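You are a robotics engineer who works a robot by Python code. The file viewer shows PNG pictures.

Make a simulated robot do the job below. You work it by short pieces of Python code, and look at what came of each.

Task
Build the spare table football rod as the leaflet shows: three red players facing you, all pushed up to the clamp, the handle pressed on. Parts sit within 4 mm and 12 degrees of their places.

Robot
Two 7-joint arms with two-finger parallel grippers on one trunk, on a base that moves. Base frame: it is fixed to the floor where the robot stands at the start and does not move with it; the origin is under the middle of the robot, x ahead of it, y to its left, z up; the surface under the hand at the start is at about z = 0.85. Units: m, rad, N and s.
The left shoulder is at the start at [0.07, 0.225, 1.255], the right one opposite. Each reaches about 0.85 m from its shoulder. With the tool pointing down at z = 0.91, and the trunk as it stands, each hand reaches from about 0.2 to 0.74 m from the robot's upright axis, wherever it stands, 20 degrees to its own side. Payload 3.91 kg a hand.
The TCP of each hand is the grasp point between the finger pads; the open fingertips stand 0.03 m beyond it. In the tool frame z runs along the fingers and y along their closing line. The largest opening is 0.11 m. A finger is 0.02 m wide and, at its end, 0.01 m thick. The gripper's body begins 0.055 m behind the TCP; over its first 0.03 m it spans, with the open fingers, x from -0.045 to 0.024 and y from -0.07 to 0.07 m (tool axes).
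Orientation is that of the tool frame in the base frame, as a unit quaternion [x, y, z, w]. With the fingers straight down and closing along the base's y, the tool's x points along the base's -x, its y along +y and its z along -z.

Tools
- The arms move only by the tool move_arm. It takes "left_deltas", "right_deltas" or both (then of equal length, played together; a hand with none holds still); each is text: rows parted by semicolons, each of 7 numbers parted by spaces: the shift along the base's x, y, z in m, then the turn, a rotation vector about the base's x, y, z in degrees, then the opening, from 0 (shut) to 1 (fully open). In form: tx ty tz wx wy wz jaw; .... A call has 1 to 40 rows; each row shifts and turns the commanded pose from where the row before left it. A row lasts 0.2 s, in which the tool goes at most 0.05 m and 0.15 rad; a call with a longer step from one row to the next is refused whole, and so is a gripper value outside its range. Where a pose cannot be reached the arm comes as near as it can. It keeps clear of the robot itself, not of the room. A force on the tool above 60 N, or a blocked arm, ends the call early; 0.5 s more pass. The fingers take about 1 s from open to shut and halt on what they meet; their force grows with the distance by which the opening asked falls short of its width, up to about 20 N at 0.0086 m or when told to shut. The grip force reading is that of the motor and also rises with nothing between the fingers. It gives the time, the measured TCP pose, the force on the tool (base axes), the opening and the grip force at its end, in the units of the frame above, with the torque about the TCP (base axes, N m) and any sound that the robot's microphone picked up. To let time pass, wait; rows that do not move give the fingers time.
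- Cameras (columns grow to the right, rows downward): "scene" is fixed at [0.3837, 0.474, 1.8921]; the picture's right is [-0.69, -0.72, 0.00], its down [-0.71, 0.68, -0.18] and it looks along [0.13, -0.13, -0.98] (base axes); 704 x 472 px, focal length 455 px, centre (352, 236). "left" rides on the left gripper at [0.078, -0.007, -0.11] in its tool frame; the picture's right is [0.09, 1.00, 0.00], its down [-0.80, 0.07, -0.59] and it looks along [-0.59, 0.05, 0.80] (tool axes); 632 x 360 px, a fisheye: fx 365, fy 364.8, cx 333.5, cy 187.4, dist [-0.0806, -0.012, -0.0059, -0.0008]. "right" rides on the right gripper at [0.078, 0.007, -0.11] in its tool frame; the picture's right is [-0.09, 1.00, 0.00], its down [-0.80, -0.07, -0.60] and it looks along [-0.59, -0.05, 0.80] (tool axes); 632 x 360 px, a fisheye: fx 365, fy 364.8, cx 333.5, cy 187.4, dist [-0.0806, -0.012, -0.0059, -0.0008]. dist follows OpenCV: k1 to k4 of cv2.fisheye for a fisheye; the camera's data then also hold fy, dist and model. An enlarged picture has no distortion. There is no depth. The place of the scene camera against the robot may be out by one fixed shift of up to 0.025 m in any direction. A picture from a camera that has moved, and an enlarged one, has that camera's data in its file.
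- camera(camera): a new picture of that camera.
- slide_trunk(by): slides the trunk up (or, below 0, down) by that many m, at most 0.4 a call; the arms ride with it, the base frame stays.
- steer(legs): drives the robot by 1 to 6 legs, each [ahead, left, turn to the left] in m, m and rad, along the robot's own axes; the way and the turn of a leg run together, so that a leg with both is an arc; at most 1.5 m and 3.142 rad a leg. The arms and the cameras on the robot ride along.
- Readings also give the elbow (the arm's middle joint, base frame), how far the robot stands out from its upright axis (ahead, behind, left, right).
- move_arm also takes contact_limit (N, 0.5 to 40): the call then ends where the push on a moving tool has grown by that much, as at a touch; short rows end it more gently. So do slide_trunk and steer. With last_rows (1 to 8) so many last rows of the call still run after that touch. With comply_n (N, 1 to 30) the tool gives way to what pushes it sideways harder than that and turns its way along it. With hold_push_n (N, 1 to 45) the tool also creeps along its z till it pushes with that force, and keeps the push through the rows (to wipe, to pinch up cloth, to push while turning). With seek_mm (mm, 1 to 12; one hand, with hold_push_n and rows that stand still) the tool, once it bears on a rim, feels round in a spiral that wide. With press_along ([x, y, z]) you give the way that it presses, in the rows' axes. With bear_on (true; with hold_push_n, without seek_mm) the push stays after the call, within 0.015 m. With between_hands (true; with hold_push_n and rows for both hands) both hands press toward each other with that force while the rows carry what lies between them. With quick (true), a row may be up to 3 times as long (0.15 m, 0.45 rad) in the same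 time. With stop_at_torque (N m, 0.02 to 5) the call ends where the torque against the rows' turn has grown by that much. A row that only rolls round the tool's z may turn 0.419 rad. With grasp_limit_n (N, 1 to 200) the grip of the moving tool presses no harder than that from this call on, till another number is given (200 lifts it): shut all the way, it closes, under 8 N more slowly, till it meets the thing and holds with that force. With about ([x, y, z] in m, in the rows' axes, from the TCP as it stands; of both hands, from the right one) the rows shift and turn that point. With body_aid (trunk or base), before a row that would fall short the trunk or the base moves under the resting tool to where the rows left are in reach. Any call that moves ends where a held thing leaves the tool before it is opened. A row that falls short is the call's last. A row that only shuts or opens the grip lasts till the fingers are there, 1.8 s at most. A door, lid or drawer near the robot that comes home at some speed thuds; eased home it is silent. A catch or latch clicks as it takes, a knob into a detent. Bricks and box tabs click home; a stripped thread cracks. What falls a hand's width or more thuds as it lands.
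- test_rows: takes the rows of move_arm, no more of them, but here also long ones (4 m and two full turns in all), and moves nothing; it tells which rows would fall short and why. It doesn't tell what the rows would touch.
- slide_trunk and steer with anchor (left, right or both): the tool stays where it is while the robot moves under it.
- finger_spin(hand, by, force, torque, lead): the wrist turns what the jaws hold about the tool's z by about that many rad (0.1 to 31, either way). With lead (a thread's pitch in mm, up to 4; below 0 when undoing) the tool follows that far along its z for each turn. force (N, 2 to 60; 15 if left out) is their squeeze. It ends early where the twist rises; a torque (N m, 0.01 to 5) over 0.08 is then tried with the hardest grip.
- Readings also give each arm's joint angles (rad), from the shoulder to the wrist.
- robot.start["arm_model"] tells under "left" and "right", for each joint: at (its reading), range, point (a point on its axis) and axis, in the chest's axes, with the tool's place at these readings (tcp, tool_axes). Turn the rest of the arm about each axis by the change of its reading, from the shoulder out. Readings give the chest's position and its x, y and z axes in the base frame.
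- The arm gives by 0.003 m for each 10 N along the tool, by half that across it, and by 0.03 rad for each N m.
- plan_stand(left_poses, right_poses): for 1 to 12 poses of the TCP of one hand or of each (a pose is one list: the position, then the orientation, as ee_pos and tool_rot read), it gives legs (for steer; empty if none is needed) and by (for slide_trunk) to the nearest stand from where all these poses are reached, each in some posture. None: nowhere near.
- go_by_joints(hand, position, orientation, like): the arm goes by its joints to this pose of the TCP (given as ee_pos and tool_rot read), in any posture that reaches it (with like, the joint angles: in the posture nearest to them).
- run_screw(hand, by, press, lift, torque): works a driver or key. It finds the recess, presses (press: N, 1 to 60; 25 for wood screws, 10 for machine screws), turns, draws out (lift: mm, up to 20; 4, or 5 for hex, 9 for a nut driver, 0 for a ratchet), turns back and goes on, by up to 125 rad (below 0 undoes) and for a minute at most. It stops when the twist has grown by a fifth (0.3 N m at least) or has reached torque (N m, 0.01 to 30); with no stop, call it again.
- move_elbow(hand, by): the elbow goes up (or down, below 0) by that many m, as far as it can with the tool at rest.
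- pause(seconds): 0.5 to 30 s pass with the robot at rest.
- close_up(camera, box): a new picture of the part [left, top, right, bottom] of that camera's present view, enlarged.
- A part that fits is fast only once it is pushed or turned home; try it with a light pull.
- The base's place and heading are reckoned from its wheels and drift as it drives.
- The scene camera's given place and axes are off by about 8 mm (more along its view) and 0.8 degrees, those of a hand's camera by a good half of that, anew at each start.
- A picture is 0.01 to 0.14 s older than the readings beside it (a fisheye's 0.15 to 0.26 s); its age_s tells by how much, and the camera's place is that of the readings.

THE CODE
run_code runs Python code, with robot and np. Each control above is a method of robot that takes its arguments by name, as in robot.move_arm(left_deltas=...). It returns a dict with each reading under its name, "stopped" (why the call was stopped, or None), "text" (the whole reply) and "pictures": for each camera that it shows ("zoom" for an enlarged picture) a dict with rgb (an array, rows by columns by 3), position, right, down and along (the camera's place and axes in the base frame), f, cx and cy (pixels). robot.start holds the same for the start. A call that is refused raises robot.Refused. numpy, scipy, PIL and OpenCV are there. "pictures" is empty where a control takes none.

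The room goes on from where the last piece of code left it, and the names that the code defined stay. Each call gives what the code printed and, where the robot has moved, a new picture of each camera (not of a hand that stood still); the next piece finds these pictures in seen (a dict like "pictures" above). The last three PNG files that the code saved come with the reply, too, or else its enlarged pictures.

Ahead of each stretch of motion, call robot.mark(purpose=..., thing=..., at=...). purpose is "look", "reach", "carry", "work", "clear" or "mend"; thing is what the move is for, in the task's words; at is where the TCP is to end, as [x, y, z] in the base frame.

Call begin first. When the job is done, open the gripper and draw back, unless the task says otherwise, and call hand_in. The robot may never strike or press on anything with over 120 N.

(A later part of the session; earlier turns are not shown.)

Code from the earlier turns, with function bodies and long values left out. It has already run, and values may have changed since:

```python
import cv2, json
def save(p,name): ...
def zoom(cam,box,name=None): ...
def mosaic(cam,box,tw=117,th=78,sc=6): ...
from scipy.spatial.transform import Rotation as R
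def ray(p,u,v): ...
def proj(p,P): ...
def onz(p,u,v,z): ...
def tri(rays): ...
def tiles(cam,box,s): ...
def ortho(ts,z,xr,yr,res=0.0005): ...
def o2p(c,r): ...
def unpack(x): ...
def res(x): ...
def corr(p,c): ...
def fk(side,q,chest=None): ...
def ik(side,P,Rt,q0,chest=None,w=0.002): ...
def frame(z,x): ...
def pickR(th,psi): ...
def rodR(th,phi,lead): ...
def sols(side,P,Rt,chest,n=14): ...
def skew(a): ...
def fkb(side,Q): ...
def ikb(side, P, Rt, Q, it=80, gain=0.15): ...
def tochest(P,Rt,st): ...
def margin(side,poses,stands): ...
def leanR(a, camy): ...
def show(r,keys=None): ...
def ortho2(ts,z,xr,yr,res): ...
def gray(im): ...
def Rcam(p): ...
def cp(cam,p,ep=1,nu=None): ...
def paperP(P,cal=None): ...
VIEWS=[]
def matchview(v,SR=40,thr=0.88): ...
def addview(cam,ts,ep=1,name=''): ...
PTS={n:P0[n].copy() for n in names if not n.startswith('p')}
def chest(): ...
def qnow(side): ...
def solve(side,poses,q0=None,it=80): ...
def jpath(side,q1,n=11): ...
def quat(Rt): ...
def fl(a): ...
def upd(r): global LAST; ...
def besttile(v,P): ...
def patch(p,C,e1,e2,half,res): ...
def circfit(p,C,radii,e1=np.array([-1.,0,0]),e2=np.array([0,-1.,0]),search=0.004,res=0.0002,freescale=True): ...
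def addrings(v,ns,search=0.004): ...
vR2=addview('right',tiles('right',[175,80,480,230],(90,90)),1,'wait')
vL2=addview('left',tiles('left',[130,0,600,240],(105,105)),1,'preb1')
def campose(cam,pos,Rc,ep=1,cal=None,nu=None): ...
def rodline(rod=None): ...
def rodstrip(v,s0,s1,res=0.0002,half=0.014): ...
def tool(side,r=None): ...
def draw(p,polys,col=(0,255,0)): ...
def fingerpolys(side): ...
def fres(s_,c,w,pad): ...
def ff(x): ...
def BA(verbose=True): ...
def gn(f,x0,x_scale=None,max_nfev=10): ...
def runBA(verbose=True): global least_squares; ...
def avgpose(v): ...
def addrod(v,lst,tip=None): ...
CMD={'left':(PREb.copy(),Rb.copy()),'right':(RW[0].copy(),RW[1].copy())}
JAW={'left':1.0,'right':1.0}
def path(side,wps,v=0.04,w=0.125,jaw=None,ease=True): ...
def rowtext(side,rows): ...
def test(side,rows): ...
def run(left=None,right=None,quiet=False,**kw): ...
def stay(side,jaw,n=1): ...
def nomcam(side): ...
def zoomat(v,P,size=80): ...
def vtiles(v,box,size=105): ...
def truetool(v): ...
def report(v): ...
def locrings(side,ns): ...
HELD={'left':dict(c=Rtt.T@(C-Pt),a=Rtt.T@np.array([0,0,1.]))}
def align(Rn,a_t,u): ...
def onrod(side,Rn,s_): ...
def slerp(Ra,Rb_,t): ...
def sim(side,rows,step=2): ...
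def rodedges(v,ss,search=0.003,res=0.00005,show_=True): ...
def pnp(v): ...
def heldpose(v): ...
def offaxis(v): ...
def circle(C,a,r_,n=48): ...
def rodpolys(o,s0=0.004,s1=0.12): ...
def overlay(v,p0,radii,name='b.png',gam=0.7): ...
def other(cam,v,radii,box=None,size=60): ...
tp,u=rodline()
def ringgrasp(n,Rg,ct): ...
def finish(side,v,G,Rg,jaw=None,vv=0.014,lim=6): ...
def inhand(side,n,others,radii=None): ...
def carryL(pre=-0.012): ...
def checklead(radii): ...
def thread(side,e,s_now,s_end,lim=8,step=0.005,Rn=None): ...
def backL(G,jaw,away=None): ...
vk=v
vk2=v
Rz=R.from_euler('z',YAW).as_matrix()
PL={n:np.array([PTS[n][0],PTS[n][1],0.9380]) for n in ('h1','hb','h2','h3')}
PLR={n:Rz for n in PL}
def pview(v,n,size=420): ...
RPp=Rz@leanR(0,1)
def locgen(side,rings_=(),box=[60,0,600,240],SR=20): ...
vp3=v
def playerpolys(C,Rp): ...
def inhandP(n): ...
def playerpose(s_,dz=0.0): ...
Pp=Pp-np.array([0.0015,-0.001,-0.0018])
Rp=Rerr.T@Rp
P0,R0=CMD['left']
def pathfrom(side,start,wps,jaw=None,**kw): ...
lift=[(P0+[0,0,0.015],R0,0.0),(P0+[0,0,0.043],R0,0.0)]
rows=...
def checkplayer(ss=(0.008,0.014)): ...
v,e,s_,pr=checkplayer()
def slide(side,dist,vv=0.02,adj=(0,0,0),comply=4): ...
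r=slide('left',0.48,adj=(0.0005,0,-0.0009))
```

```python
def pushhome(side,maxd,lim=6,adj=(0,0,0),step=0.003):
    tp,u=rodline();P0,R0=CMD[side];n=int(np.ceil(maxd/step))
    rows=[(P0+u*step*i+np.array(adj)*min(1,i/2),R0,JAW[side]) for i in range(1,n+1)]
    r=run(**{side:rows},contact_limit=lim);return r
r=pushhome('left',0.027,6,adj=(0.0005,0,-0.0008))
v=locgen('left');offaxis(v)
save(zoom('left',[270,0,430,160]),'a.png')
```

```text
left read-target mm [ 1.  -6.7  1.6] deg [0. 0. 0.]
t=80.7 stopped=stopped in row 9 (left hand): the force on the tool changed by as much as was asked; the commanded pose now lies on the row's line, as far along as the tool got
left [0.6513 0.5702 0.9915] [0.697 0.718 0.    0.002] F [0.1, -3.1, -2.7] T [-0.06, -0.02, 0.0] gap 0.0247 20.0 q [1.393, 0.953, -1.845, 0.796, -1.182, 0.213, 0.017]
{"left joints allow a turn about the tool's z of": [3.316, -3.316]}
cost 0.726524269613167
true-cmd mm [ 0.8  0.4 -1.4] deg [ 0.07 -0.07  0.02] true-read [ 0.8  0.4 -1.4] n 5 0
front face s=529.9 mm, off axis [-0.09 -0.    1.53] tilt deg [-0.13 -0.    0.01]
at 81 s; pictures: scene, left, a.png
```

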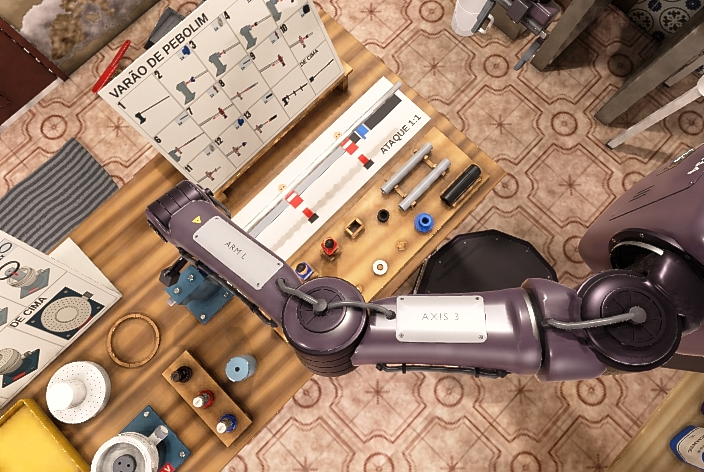

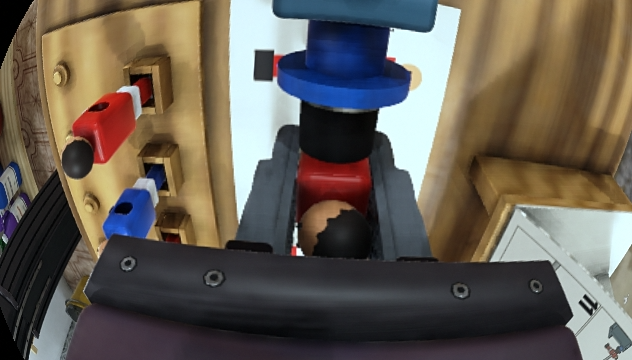

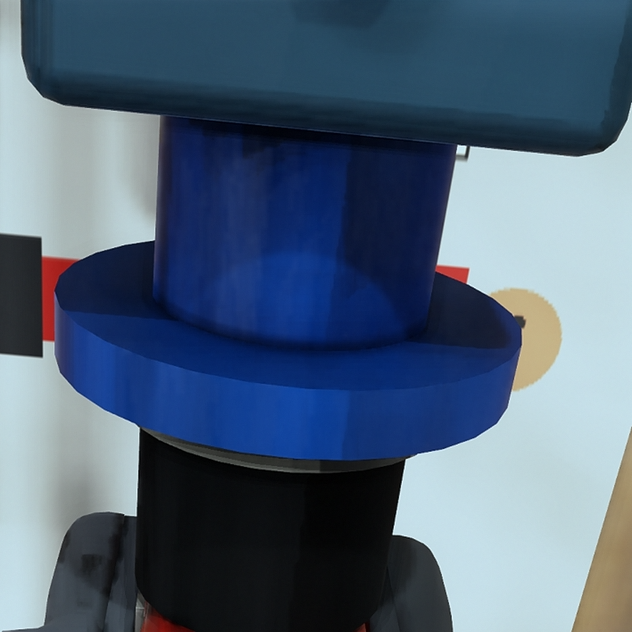

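```python
P0,R0=CMD['left']
robot.mark(purpose='clear',thing='first red player',at=fl(P0+[0,0,0.08]))
r=run(left=stay('left',0.5),quiet=True)
for n in ('tubeN_L','tubeN_R','tubeF_L','tubeF_R','hand_L'): print(n,PTS[n])
TU={k:(PTS['tube%s_L'%k]+PTS['tube%s_R'%k])/2 for k in 'NF'}
for k in TU: TU[k][2]=0.880
RT=Rz@leanR(40,-1)
Gt=TU['F']-RT[:,2]*0.015
Gp=PL['h1']+[0,0,0.005]
rowsL=path('left',[(P0+[0,0,0.062],R0,0.5),(np.array([0.60,0.566,1.06]),RPp,0.5),(Gp+[0.004,0,0.088],RPp,0.5),(Gp+[0,0,0.04],RPp,0.5)],v=0.035)
rowsR=path('right',[(np.array([0.545,0.05,0.985]),RT,0.45),(Gt+[0,-0.012,0.04],RT,0.37)],v=0.04)
print(robot.test_rows(left_deltas=rowtext('left',rowsL))['text'],robot.test_rows(right_deltas=rowtext('right',rowsR))['text'])
sim('left',rowsL,1);sim('right',rowsR,2)
```

```text
left read-target mm [ 0.5 -2.7  0.7] deg [ 0.16  0.16 -0.24]
{"left joints allow a turn about the tool's z of": [3.316, -3.316]}
tubeN_L [0.4785 0.227  0.8791]
tubeN_R [0.4825 0.0684 0.88  ]
tubeF_L [0.5349 0.2283 0.8805]
tubeF_R [0.539  0.0698 0.88  ]
hand_L [0.4214 0.1416 0.8761]
every row is in reach every row is in reach
0 [0.651 0.57  1.007] lowest [0.621 0.579 0.977] [ 1.44  0.95 -1.89  0.78 -1.2   0.25  0.01] 0.000 elbow [0.39 0.5  1.36] wrist [0.65 0.57 1.2 ]
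1 [0.651 0.57  1.038] lowest [0.621 0.579 1.008] [ 1.53  0.98 -1.93  0.85 -1.25  0.25  0.02] 0.000 elbow [0.38 0.51 1.38] wrist [0.65 0.57 1.23]
2 [0.636 0.569 1.058] lowest [0.606 0.578 1.028] [ 1.62  1.07 -1.96  0.99 -1.28  0.21  0.06] 0.000 elbow [0.36 0.53 1.4 ] wrist [0.64 0.57 1.25]
3 [0.605 0.566 1.06 ] lowest [0.575 0.576 1.03 ] [ 1.67  1.19 -1.98  1.18 -1.29  0.15  0.12] 0.000 elbow [0.33 0.55 1.4 ] wrist [0.61 0.57 1.25]
4 [0.575 0.564 1.057] lowest [0.545 0.553 1.027] [ 1.69  1.31 -1.98  1.34 -1.29  0.1   0.15] 0.000 elbow [0.3  0.56 1.4 ] wrist [0.57 0.56 1.25]
5 [0.545 0.562 1.048] lowest [0.515 0.551 1.018] [ 1.68  1.4  -1.97  1.46 -1.27  0.05  0.17] 0.000 elbow [0.27 0.57 1.4 ] wrist [0.54 0.56 1.24]
6 [0.522 0.56  1.029] lowest [0.492 0.55  0.999] [ 1.62  1.47 -1.97  1.54 -1.22  0.02  0.18] 0.000 elbow [0.25 0.58 1.39] wrist [0.52 0.56 1.22]
7 [0.518 0.56  0.998] lowest [0.489 0.55  0.968] [ 1.53  1.44 -1.98  1.51 -1.12  0.03  0.19] 0.000 elbow [0.26 0.58 1.39] wrist [0.52 0.56 1.19]
8 [0.518 0.56  0.983] lowest [0.488 0.55  0.953] [ 1.47  1.42 -1.96  1.48 -1.08  0.03  0.19] 0.000 elbow [0.27 0.58 1.38] wrist [0.52 0.56 1.17]
0 [ 0.567 -0.122  1.038] lowest [ 0.597 -0.117  1.007] [ 1.49  0.82 -1.84  1.6  -0.95  0.29  0.72] 0.000 elbow [ 0.34 -0.38  1.37] wrist [ 0.57 -0.21  1.21]
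2 [ 0.557 -0.05   1.023] lowest [ 0.587 -0.043  0.992] [ 1.41  0.73 -1.81  1.62 -0.84  0.25  0.81] 0.000 elbow [ 0.35 -0.37  1.35] wrist [ 0.56 -0.15  1.18]
4 [0.549 0.019 0.998] lowest [0.578 0.029 0.969] [ 1.3   0.61 -1.78  1.58 -0.72  0.21  0.83] 0.000 elbow [ 0.37 -0.34  1.32] wrist [ 0.55 -0.1   1.15]
6 [0.541 0.084 0.966] lowest [0.571 0.096 0.936] [ 1.19  0.45 -1.77  1.46 -0.64  0.17  0.84] 0.000 elbow [ 0.38 -0.29  1.29] wrist [ 0.54 -0.04  1.11]
8 [0.537 0.127 0.931] lowest [0.567 0.14  0.902] [ 1.11  0.3  -1.78  1.32 -0.61  0.13  0.82] 0.000 elbow [ 0.39 -0.25  1.26] wrist [0.54 0.01 1.08]
at 82 s; pictures: scene, left
```

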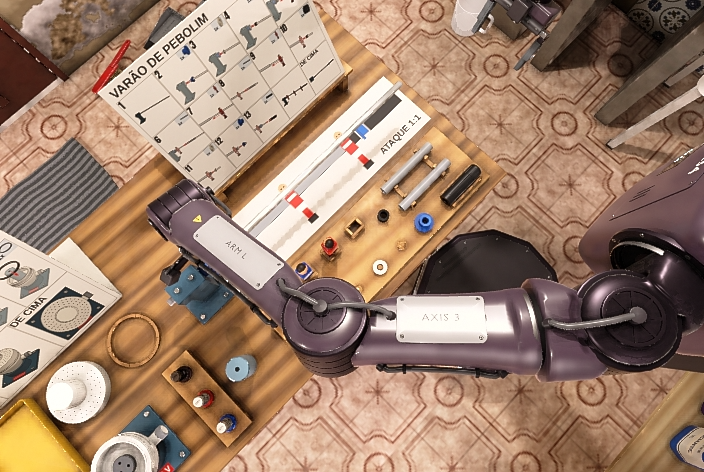

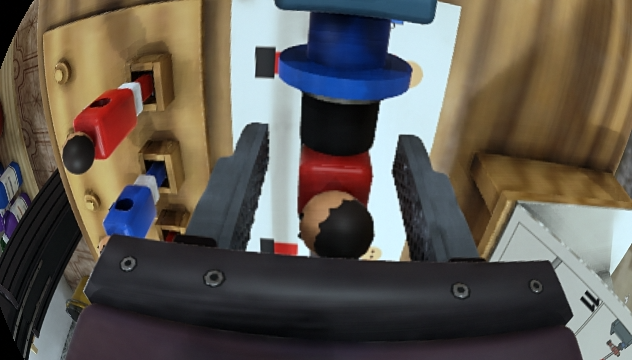

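```python
rowsL=path('left',[(P0+[0,0,0.072],R0,0.5),(np.array([0.61,0.566,1.08]),RPp,0.5),(Gp+[0.004,0,0.09],RPp,0.5),(Gp+[0,0,0.04],RPp,0.5)],v=0.036)
for a in rowsL: print(a[0].round(3))
robot.mark(purpose='reach',thing='first grey spacer tube (right hand) and second red player (left hand)',at=fl(Gt))
r=run(left=rowsL,right=rowsR)
v=locgen('right',['k2']);VIEWS.append(v)
def tubepolys(C,a,o,L=0.079,rad=0.01):
    w=np.cross(a,C-o);D=np.linalg.norm(w);w/=D;ra=rad/np.sqrt(1-(rad/D)**2)
    return [circle(C+a*L,a,rad),circle(C-a*L,a,rad)]+[np.array([C+a*s_+w*ra*sg for s_ in np.linspace(-L,L,12)]) for sg in (-1,1)]
p=cp('right',zoom('right',[230,0,440,240]),1,v['nu']);p['position'],Rr=campose('right',v['pos'],v['Rc'],1,nu=v['nu']);p['right'],p['down'],p['along']=Rr.T
save(draw(p,tubepolys(TU['F'],u,p['position'])+tubepolys(TU['N'],u,p['position'])),'b.png')
```

```text
[0.651 0.57  1.009]
[0.651 0.57  1.043]
[0.642 0.569 1.072]
[0.609 0.566 1.08 ]
[0.576 0.564 1.073]
[0.545 0.562 1.058]
[0.522 0.56  1.034]
[0.518 0.56  1.   ]
[0.518 0.56  0.983]
left read-target mm [ 1.2 -2.6 -2.3] deg [ 0.16 -0.16 -0.29]
right read-target mm [-0.7 -0.4  0.2] deg [0.13 0.04 0.14]
t=86.1 stopped=None
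left [0.5193 0.5578 0.9804] [0.7   0.714 0.002 0.   ] F [-0.4, -0.4, 0.7] T [0.02, -0.02, -0.02] gap 0.0544 0.0 q [1.51, 1.424, -2.004, 1.515, -1.07, 0.014, 0.204]
right [0.5365 0.127  0.9317] [ 0.673 -0.655 -0.246 -0.239] F [-0.8, -0.1, -0.4] T [0.0, 0.01, 0.01] gap 0.0403 0.0 q [1.124, 0.321, -1.796, 1.346, -0.585, 0.136, 0.826]
{"left joints allow a turn about the tool's z of": [3.316, -2.793], "right joints allow a turn about the tool's z of": [3.142, -4.363]}
right t86 k2 [-0.3  0.7  0. ] 1.001
cost 6.226827112378499
true-cmd mm [-1.1 -1.2 -1.4] deg [ 0.28 -0.07 -0.08] true-read [-0.4 -0.8 -1.6] n 33 1
at 86 s; pictures: scene, right, left, a.png, b.png
```

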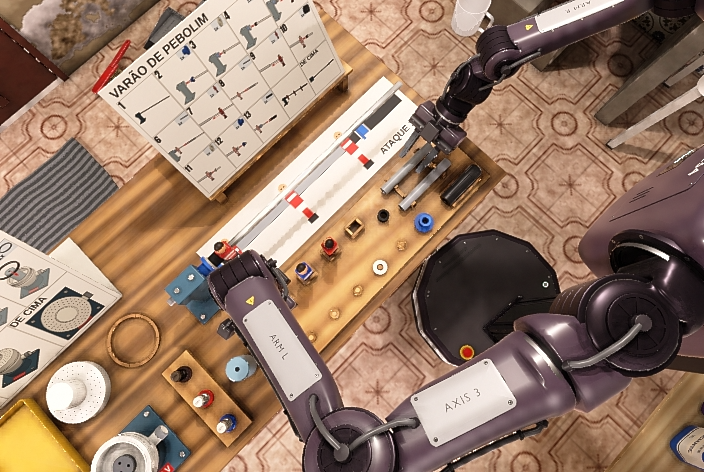

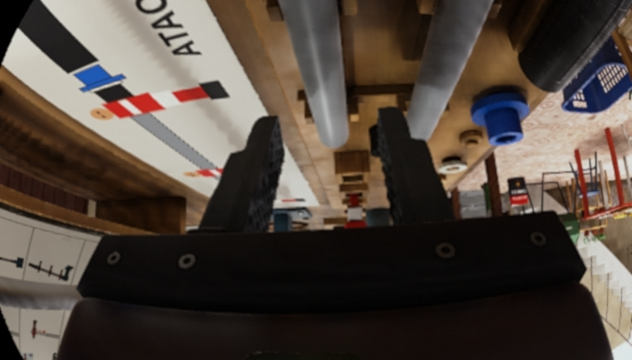

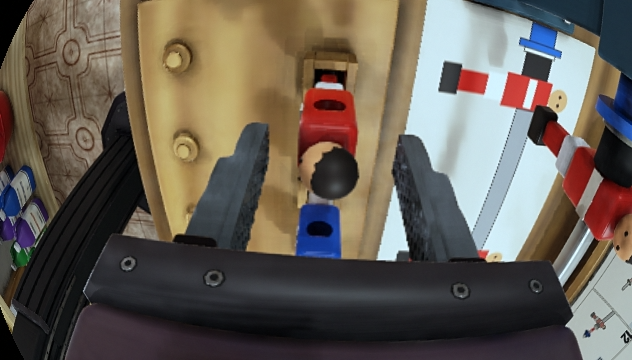

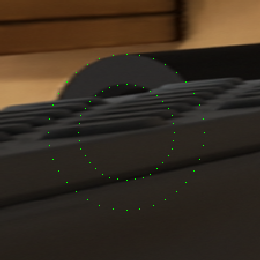

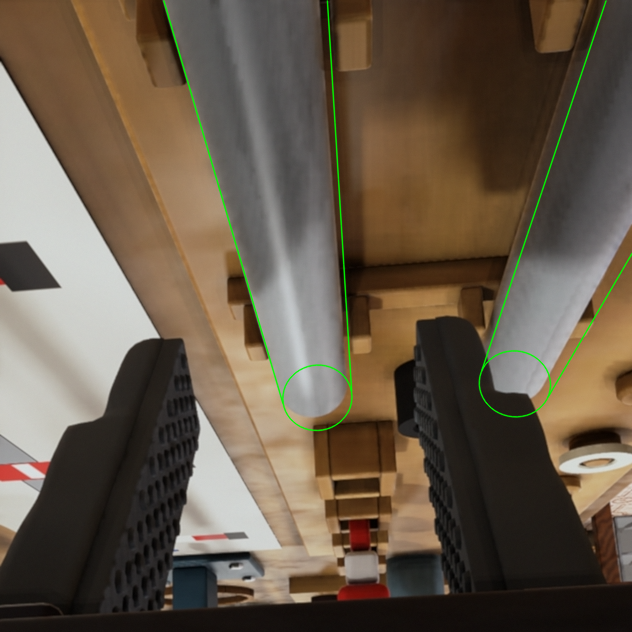

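```python
v['pts']=[];pnp(v);report(v);vt=v
ex=Rz@np.array([1.,0,0]);ez=np.array([0,0,1.])
def endfit(views,C,radii,search=0.005):
    rays=[];ovs=[]
    for w_ in views:
        p=besttile(w_,C)
        if p is None: ovs.append(np.zeros((260,260,3),np.uint8));continue
        Cf,k,ov=circfit(p,C,radii,-ez,ex,search=search,res=0.00015);d=Cf-p['position'];rays.append((p['position'],d/np.linalg.norm(d)));ovs.append(ov);print('  ',w_['name'],((Cf-C)*1e3).round(1),'%.3f'%k)
    if len(rays)>1: print(tri(rays))
    return np.hstack(ovs)
o=[]
for k in 'FN':
    C=TU[k]+u*0.079-[0,0,0.002]
    o.append(np.hstack([endfit([vp3,vk,vk2,vL2,VIEWS[1]],C,[0.0095,0.0075]),endfit([vR2],C-u*0.158,[0.0095,0.0075])]))
save(np.vstack(o),'a.png')
```

```text
true-cmd mm [-1.1 -1.2 -1.3] deg [ 0.28 -0.07 -0.08] true-read [-0.4 -0.8 -1.6] n 33 0
   t64 [ 1.   0.  -0.6] 0.980
   t50 [ 0.5  0.  -0.8] 0.985
   t53 [ 0.5  0.  -1.8] 0.984
   preb1 [ 0.9  0.  -3. ] 0.984
   start [-1.4 -0.  -1.5] 0.987
(array([0.5357, 0.2272, 0.8756]), [0.0007120970715846081, 0.0010077558535972729, 0.00022677415636279446, 0.0010006565009585547, 0.0014164701298791406])
   wait [ 1.   0.  -1.9] 0.976
   t64 [ 1.1  0.  -0.6] 0.972
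   t50 [ 0.4  0.  -0.7] 0.985
   t53 [ 0.4  0.  -1.7] 0.987
   preb1 [ 0.4  0.  -2.9] 0.987
   start [ 0.9  0.  -4.4] 1.066
(array([0.4789, 0.2269, 0.8764]), [0.0010868780175143156, 0.0009062916296205668, 4.3646280226314594e-05, 0.0009141602717118966, 0.0010133569455114007])
   wait [ 0.9  0.  -2. ] 0.971
at 86 s; pictures: a.png
```

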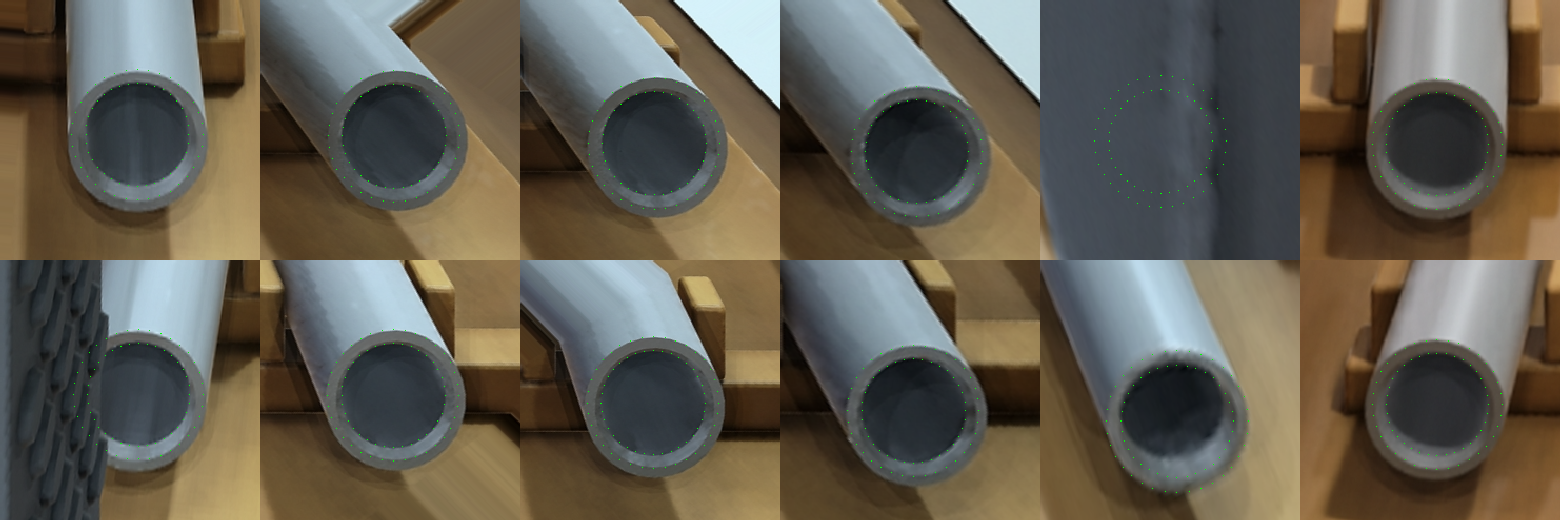

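```python
o=[]
for k in 'FN':
    C=TU[k]+u*0.079;C[2]=0.876
    o.append(np.hstack([endfit([vp3,vk,vL2],C,[0.01,0.0083],0.003),endfit([vR2],C-u*0.158,[0.01,0.0083],0.003)]))
save(np.vstack(o),'a.png')
def zc(v,box):
    p=zoom(v['cam'],box);p['position'],Rr=campose(v['cam'],v['pos'],v['Rc'],1,nu=v['nu']);p['right'],p['down'],p['along']=Rr.T;return p
for k in TU: TU[k][2]=0.876
TU['F'][0]+=0.0008;TU['N'][0]+=0.0006
p=zc(v,[260,0,460,200])
save(draw(p,tubepolys(TU['F'],u,p['position'])+tubepolys(TU['N'],u,p['position'])),'b.png');print(TU)
```

```text
t64 [1.1 0.  0.4] 1.002
   t50 [1.1 0.  0.5] 0.997
   preb1 [ 1.5  0.  -1.8] 1.004
(array([0.5362, 0.2279, 0.8755]), [0.0004567998211687865, 0.0007295644370163383, 0.0011456486809640792])
   wait [ 0.8  0.  -0.8] 1.000
   t64 [0.9 0.  0.4] 1.000
   t50 [0.7 0.  0.5] 1.001
   preb1 [ 0.9  0.  -1.7] 1.006
(array([0.4793, 0.2263, 0.8754]), [0.00038943493117606293, 0.0007397620529912698, 0.0011067416542504794])
   wait [ 0.6  0.  -0.9] 0.997
{'N': array([0.4811, 0.1477, 0.876 ]), 'F': array([0.5377, 0.149 , 0.876 ])}
at 86 s; pictures: a.png, b.png
```

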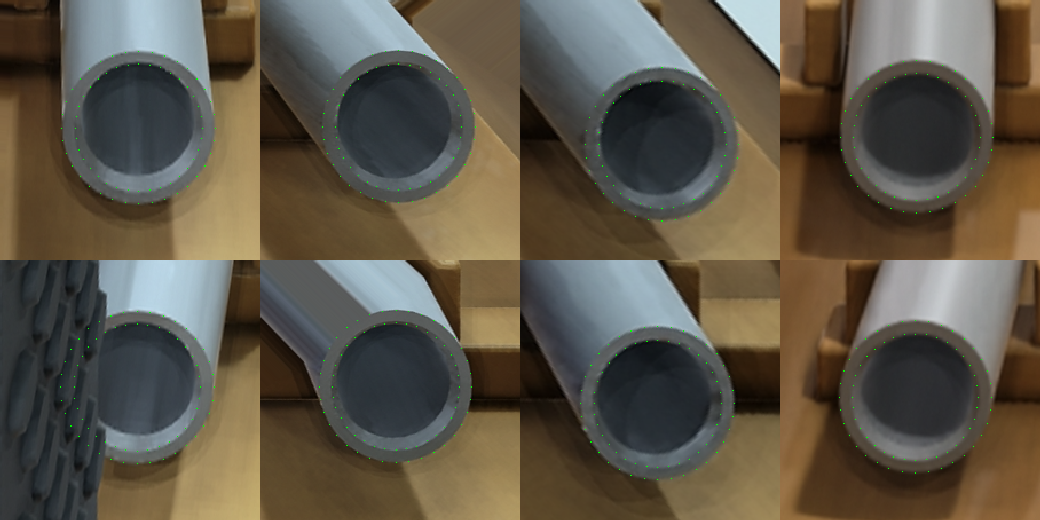

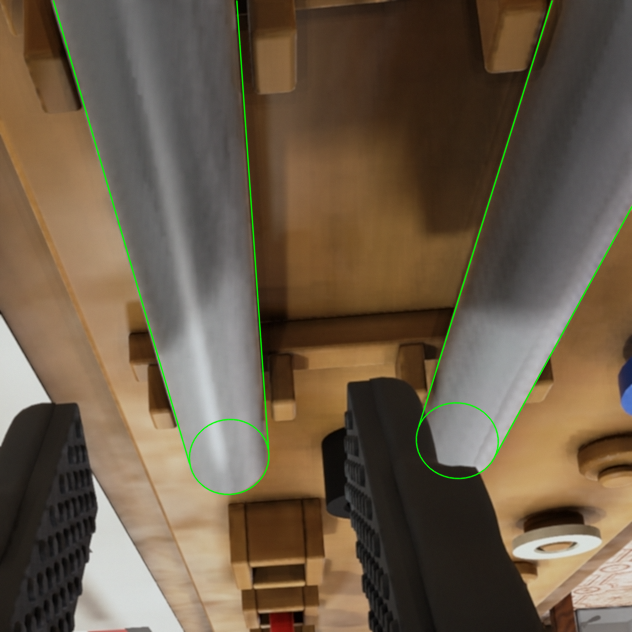

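```python
for k in TU: TU[k][2]=0.8757;TU[k][0]+=0.0002
Gt=TU['F']-RT[:,2]*0.0193
Pt,Rtt=truetool(v);Rg=CMD['right'][1]@Rtt.T@RT
r=finish('right',v,Gt,Rg,jaw=0.35,vv=0.02)
def inhandT(C,L=0.079,rad=0.01):
    v=locgen('right');Pt,Rtt=truetool(v);p=zc(v,[235,20,435,220])
    save(np.hstack([p['rgb'],draw(p,tubepolys(C,u,p['position'],L,rad))]),'a.png')
    HELD['right']=dict(c=Rtt.T@(C+u*L-Pt),a=Rtt.T@u);print(HELD['right'],'centre',Rtt.T@(C-Pt));return v
v=inhandT(TU['F'])
```

```text
right read-target mm [-1.  -0.1  0.1] deg [ 0.41 -0.24  0.16]
{"right joints allow a turn about the tool's z of": [3.316, -4.363]}
F [-0.3, -0.1, 0.4] None
right read-target mm [0.2 0.3 1.6] deg [ 0.23 -0.06  0.14]
t=89.3 stopped=None
right [0.5395 0.1381 0.8934] [ 0.674 -0.655 -0.245 -0.238] F [-2.3, 0.8, 0.4] T [0.02, -0.01, -0.04] gap 0.0182 20.0 q [1.061, 0.23, -1.819, 1.187, -0.546, 0.171, 0.771]
{"right joints allow a turn about the tool's z of": [3.316, -4.363]}
mean force [-0.35, -0.15, 0.16]
cost 4.475899201830643
true-cmd mm [-1.  -1.9 -0.3] deg [ 0.34 -0.14  0.04] true-read [-1.2 -2.2 -1.9] n 30 0
{'c': array([-0.0604, -0.0001,  0.0715]), 'a': array([-0.7654, -0.002 ,  0.6435])} centre [0.0001 0.     0.0206]
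at 89 s; pictures: scene, right, a.png
```

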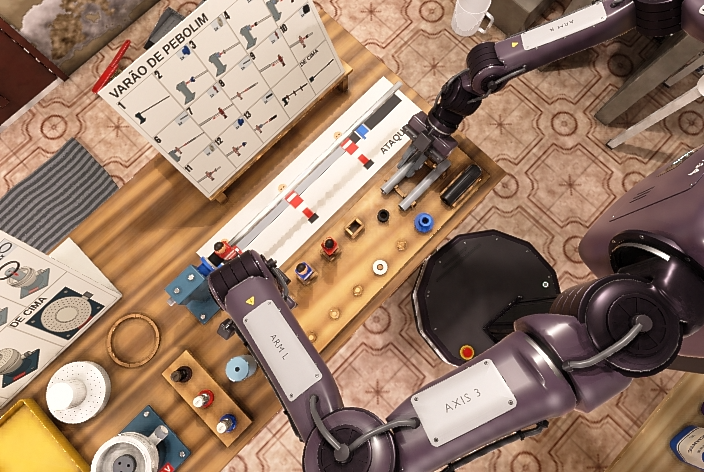

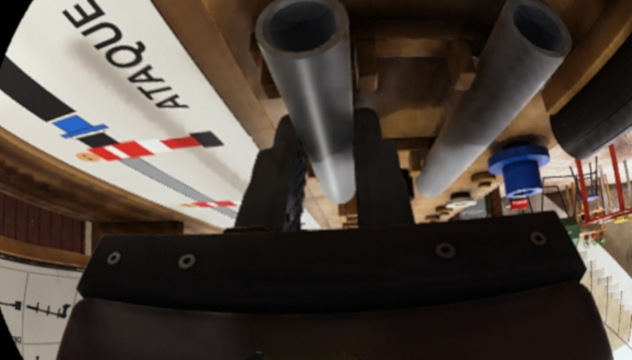

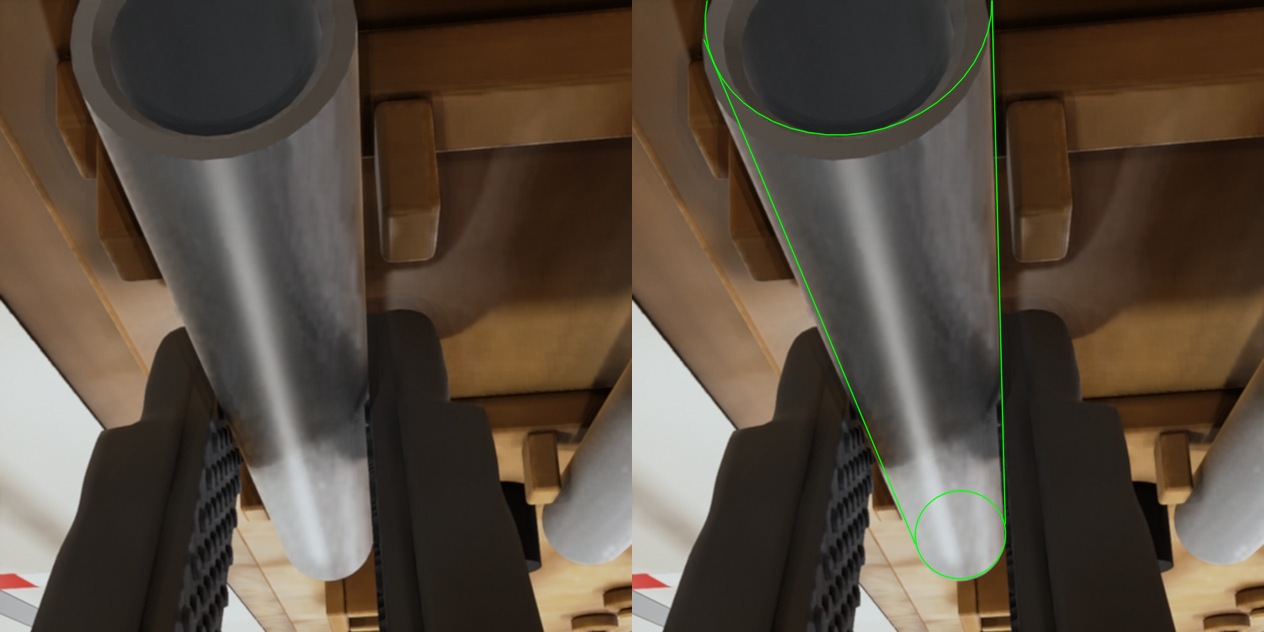

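```python
def carryT(Rerr,off,pre=-0.012,x1=0.56):
    Pp,Rp=onrod('right',RT,pre);Pp=Pp-off;Rp=Rerr.T@Rp;P0,R0=CMD['right']
    return path('right',[(P0+[0,-0.002,0.028],R0),(np.array([x1,max(Pp[1]+0.06,0.0),0.972]),Rp),(Pp+[-0.045,-0.004,-0.005],Rp),(Pp,Rp)],v=0.04)
Pt,Rtt=truetool(v);Rerr=Rtt@CMD['right'][1].T
rows=carryT(Rerr,np.array([-0.0008,-0.0012,-0.0012]));test('right',rows)
for a in rows: print(a[0].round(3))
robot.mark(purpose='carry',thing='first grey spacer tube',at=fl(onrod('right',RT,0.19)[0]))
r=run(right=rows)
def checktube(L=0.079,rad=0.01):
    v=locgen('right');offaxis(v);C,a,Rt=heldpose(v)
    p=zc(v,[295,150,385,240]);raw=(255*(p['rgb']/255.)**0.7).astype(np.uint8);p['rgb']=raw
    p['rgb']=draw(p,rodpolys(p['position'],s1=0.3),(255,0,0));save(np.hstack([raw,draw(p,tubepolys(C-a*L,a,p['position'],L,rad))]),'a.png')
    p=zc(v,[235,0,435,200]);im1=draw(p,tubepolys(C-a*L,a,p['position'],L,rad))
    full=robot.camera(camera='scene')['pictures']['scene'];uv=proj(cp('scene',full),C-a*0.01)[0]
    p=cp('scene',zoom('scene',[int(uv[0]-52),int(uv[1]-35),int(uv[0]+52),int(uv[1]+35)]))
    p['rgb']=draw(p,rodpolys(p['position']),(255,0,0));im2=draw(p,tubepolys(C-a*L,a,p['position'],L,rad))
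    save(np.hstack([im1,cv2.resize(im2,(943,632))]),'b.png');return v
v=checktube()
```

```text
9 rows: every row is in reach
[0.539 0.137 0.911]
[0.541 0.115 0.94 ]
[0.546 0.079 0.953]
[0.553 0.042 0.963]
[0.562 0.007 0.974]
[ 0.582 -0.025  0.984]
[ 0.611 -0.049  0.992]
[ 0.649 -0.051  0.998]
[ 0.668 -0.047  0.999]
right read-target mm [ 0.1 -0.  -0. ] deg [ 0.23 -0.34  0.24]
t=92.3 stopped=None
right [ 0.6683 -0.0475  0.9994] [ 0.675 -0.654 -0.244 -0.239] F [0.5, 0.3, 0.4] T [-0.02, 0.02, 0.01] gap 0.0182 20.1 q [1.353, 0.419, -1.836, 0.967, -0.794, 0.637, 0.588]
{"right joints allow a turn about the tool's z of": [2.967, -4.189]}
cost 3.275060114066066
true-cmd mm [-0.2 -1.4 -1.9] deg [ 0.32 -0.42  0.02] true-read [-0.4 -1.4 -1.8] n 17 0
front face s=-12.2 mm, off axis [ 0.7   0.02 -0.73] tilt deg [-0.02 -0.   -0.02]
at 92 s; pictures: scene, right, a.png, b.png
```

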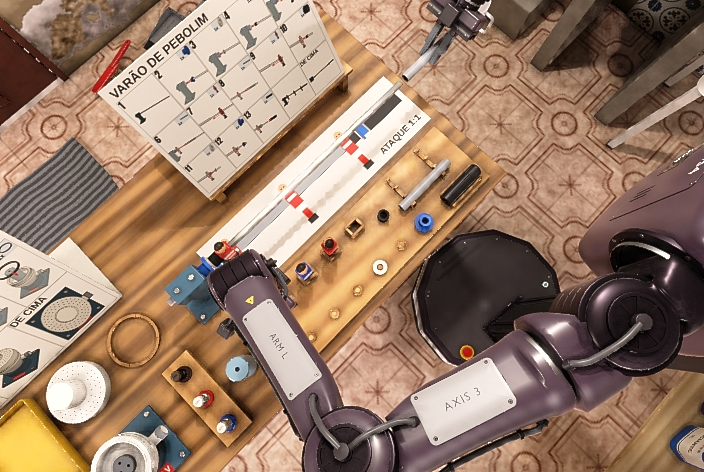

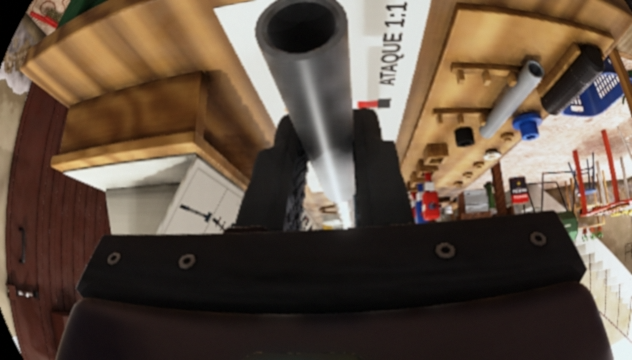

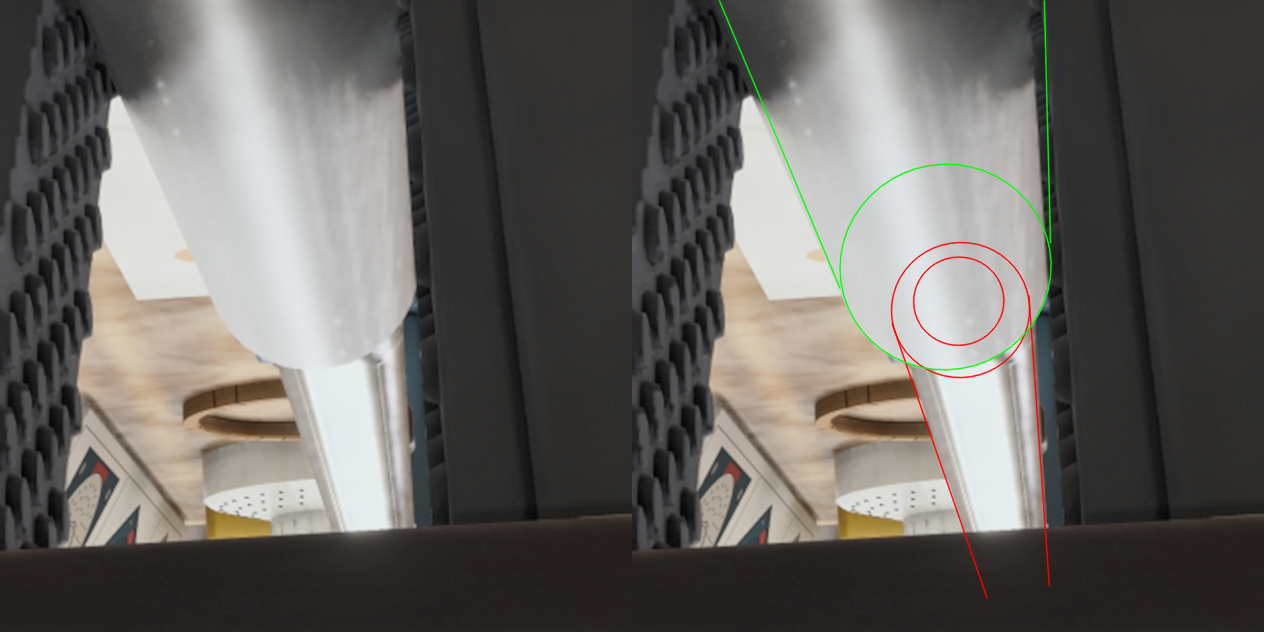

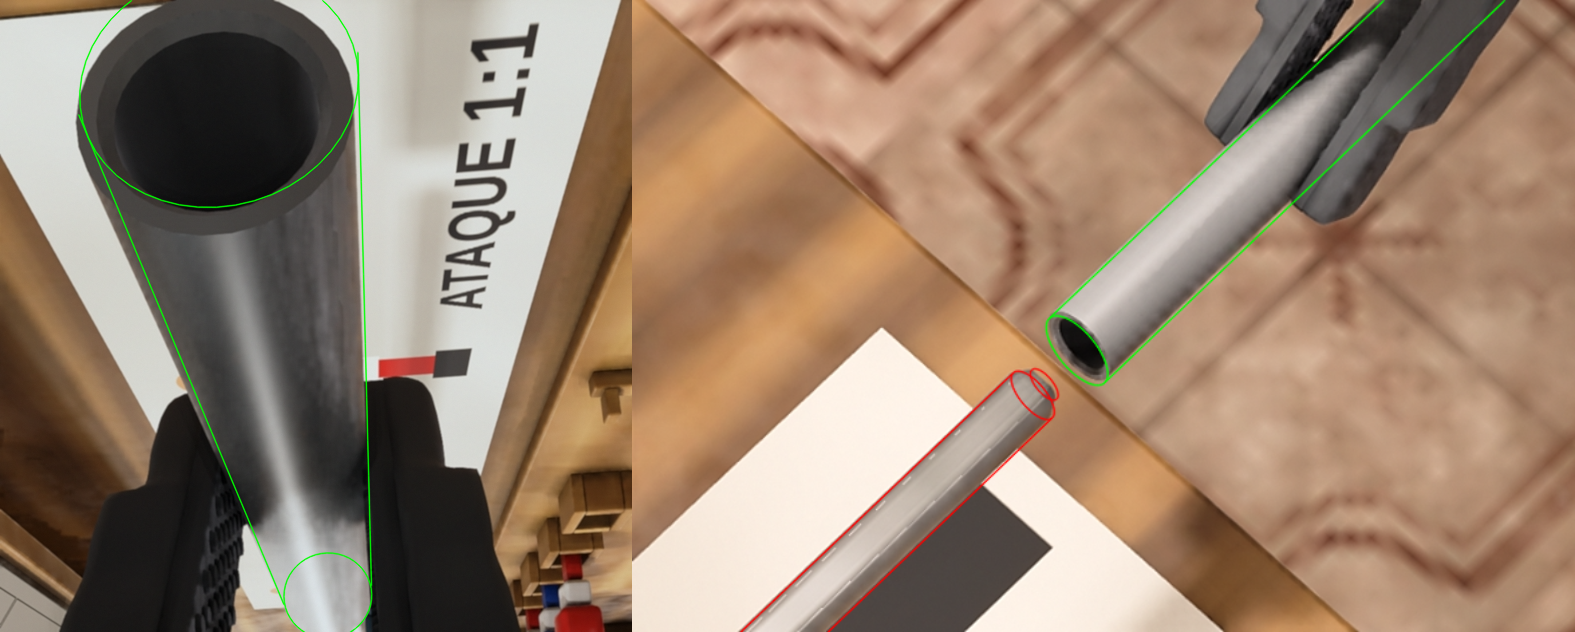

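```python
e,s_=offaxis(v)
robot.mark(purpose='work',thing='first grey spacer tube',at=fl(onrod('right',RT,0.19)[0]))
r=thread('right',e,s_,0.022,lim=7)
if r['stopped'] is None and np.linalg.norm(r['right_wrist_force'])<8:
    r=slide('right',0.168,vv=0.014,comply=4)
```

```text
front face s=-12.2 mm, off axis [ 0.7   0.02 -0.73] tilt deg [-0.02 -0.   -0.02]
right read-target mm [-1.6  0.2  0. ] deg [ 0.23 -0.34  0.24]
t=94.7 stopped=None
right [ 0.665  -0.0131  1.0002] [ 0.675 -0.654 -0.244 -0.239] F [0.4, -0.2, -0.3] T [0.01, -0.01, 0.01] gap 0.0182 19.4 q [1.339, 0.374, -1.806, 0.981, -0.792, 0.585, 0.63]
{"right joints allow a turn about the tool's z of": [2.967, -4.363]}
14 every row is in reach
right read-target mm [-0.9  0.3 -1.6] deg [ 0.56 -0.21  0.37]
t=97.9 stopped=None
right [0.6615 0.155  0.9986] [ 0.675 -0.653 -0.247 -0.24 ] F [-0.6, -0.6, 1.0] T [0.16, 0.04, -0.02] gap 0.0182 19.1 q [1.283, -0.014, -1.754, 0.761, -0.77, 0.463, 0.764]
{"right joints allow a turn about the tool's z of": [3.316, -4.538]}
at 98 s; pictures: scene, right
```

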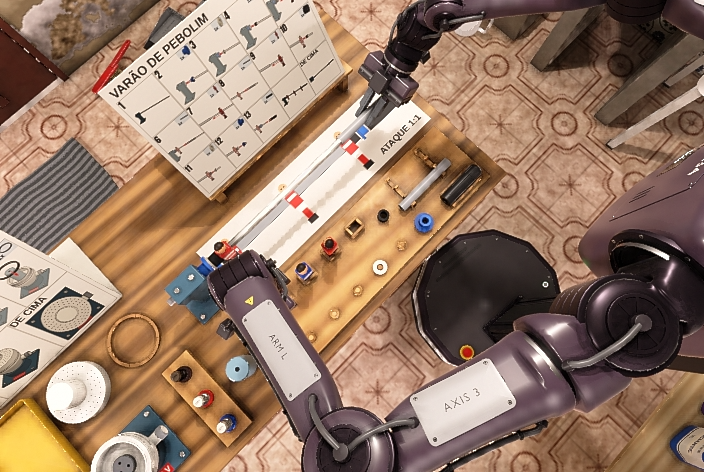

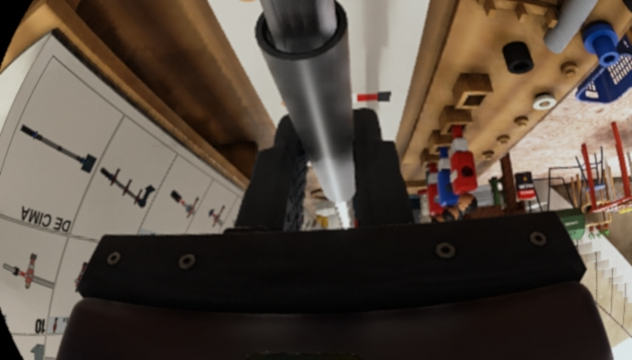

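```python
vl=locgen('left');VIEWS.append(vl)
def fitplayer(v,n,sy=1):
    """shift of the player in x,y from the D-hole on the face toward the camera"""
    C=PL[n]+u*0.014*sy;p=cp(v['cam'],zoomat(v,C,90),1,v['nu'])
    Cf,k,ov=circfit(p,C,[0.0074],-ez,ex,search=0.005,res=0.0001,freescale=False)
    d=Cf-p['position'];Cg=p['position']+d*(C[2]-p['position'][2])/d[2];print(n,'shift',((Cg-C)*1e3).round(1));PL[n]=PL[n]+Cg-C
    save(np.hstack([p['rgb'],draw(p,playerpolys(PL[n],PLR[n]))]),'a.png')
fitplayer(vl,'h1')
P0,R0=CMD['right']
robot.mark(purpose='clear',thing='first grey spacer tube',at=[0.53,-0.12,1.0])
r=run(right=stay('right',0.37),quiet=True)
rowsR=path('right',[(P0+[0,-0.02,0.045],R0,0.37),(np.array([0.60,0.0,1.045]),RT,0.35),(np.array([0.53,-0.12,1.0]),RT,0.33)],v=0.042)
test('right',rowsR)
```

```text
cost 2.379674243796539
true-cmd mm [ 2.3 -0.2 -2.1] deg [ 0.07 -0.13 -0.29] true-read [ 0.5  0.8 -0.2] n 17 0
h1 shift [-1.  -0.5  0. ]
right read-target mm [-1.1 -1.5  1.1] deg [-0.62  0.21 -0.35]
{"right joints allow a turn about the tool's z of": [3.316, -4.538]}
10 rows: every row is in reach
at 100 s; pictures: scene, right, a.png
```

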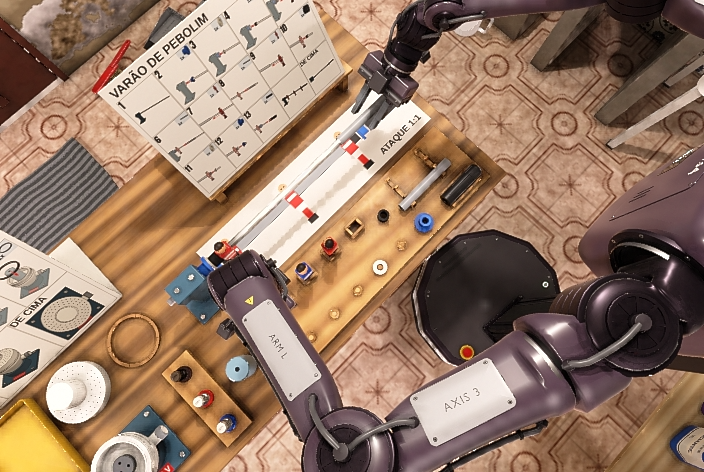

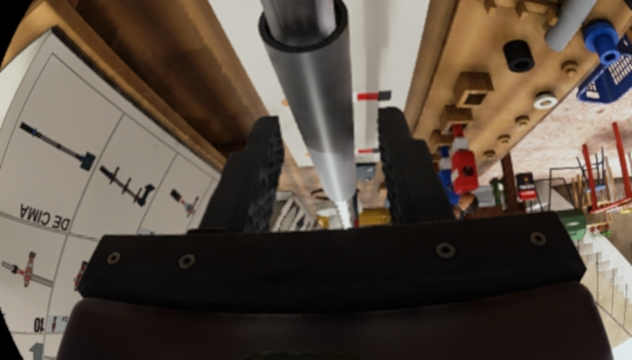

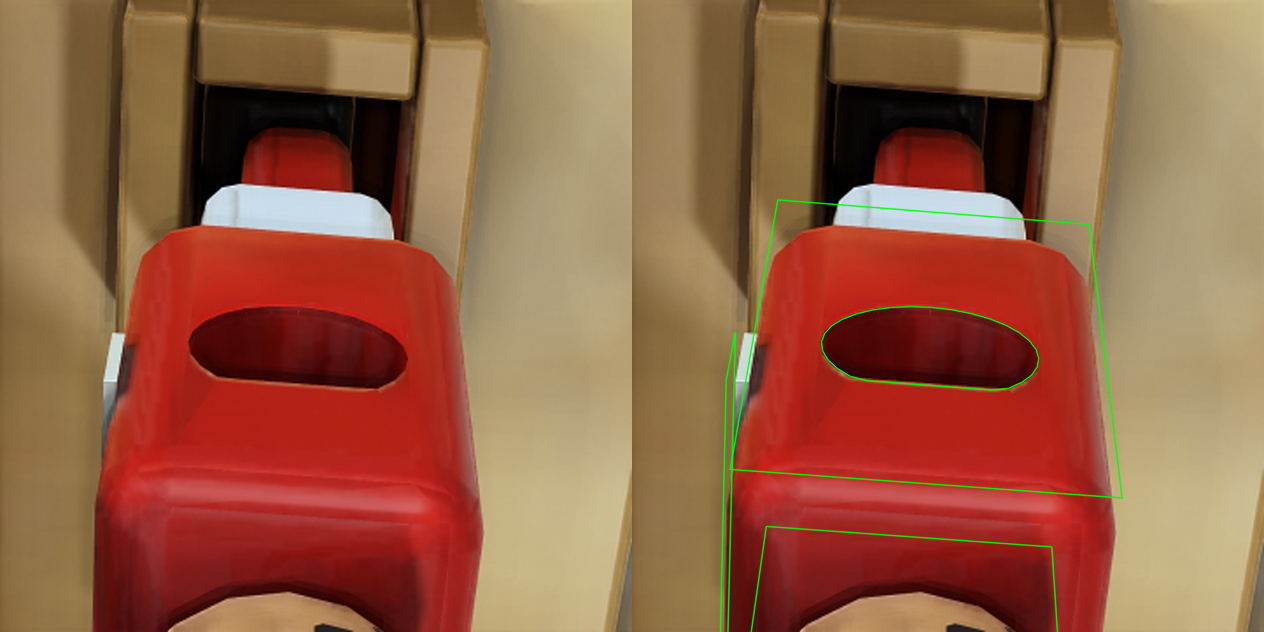

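```python
Gp=PL['h1']+[0,0,0.005]
Pt,Rtt=truetool(vl);Rg=CMD['left'][1]@Rtt.T@RPp;err=Pt-CMD['left'][0]
rowsL=path('left',[(Gp-err+[0,0,-0.0005],Rg,0.42)],v=0.015)
rowsL+=[rowsL[-1]]+[(rowsL[-1][0],rowsL[-1][1],0.0)]*5
print(len(rowsL),[a[0].round(3) for a in rowsR[:3]])
robot.mark(purpose='reach',thing='second red player',at=fl(Gp))
r=run(left=rowsL,right=rowsR)
v,p=inhandP('h1')
```

```text
10 [array([0.662, 0.15 , 1.017]), array([0.661, 0.128, 1.044]), array([0.648, 0.092, 1.045])]
left read-target mm [ 0.2 -1.3 -0.3] deg [ 0.15 -0.53 -0.25]
right read-target mm [ 0.1 -2.5 -2.7] deg [ 0.02 -0.06 -0.32]
t=103.4 stopped=None
left [0.515  0.5587 0.944 ] [0.698 0.716 0.003 0.002] F [1.8, -1.0, 0.9] T [-0.04, -0.12, -0.01] gap 0.0245 20.0 q [1.407, 1.368, -2.03, 1.452, -0.941, 0.035, 0.22]
right [ 0.5301 -0.1225  0.9973] [ 0.671 -0.658 -0.244 -0.24 ] F [-0.3, -0.3, 0.2] T [0.0, 0.0, 0.0] gap 0.0375 0.0 q [1.239, 0.962, -1.721, 1.613, -0.798, 0.396, 0.55]
{"left joints allow a turn about the tool's z of": [3.316, -2.793], "right joints allow a turn about the tool's z of": [2.618, -3.84]}
cost 2.385277647061703
true-cmd mm [ 0.9 -0.9 -1.4] deg [ 0.12 -0.39 -0.16] true-read [ 0.8  0.4 -1.1] n 15 0
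centre in tool [0.0007 0.0013 0.0052]
at 103 s; pictures: scene, right, left, a.png
```

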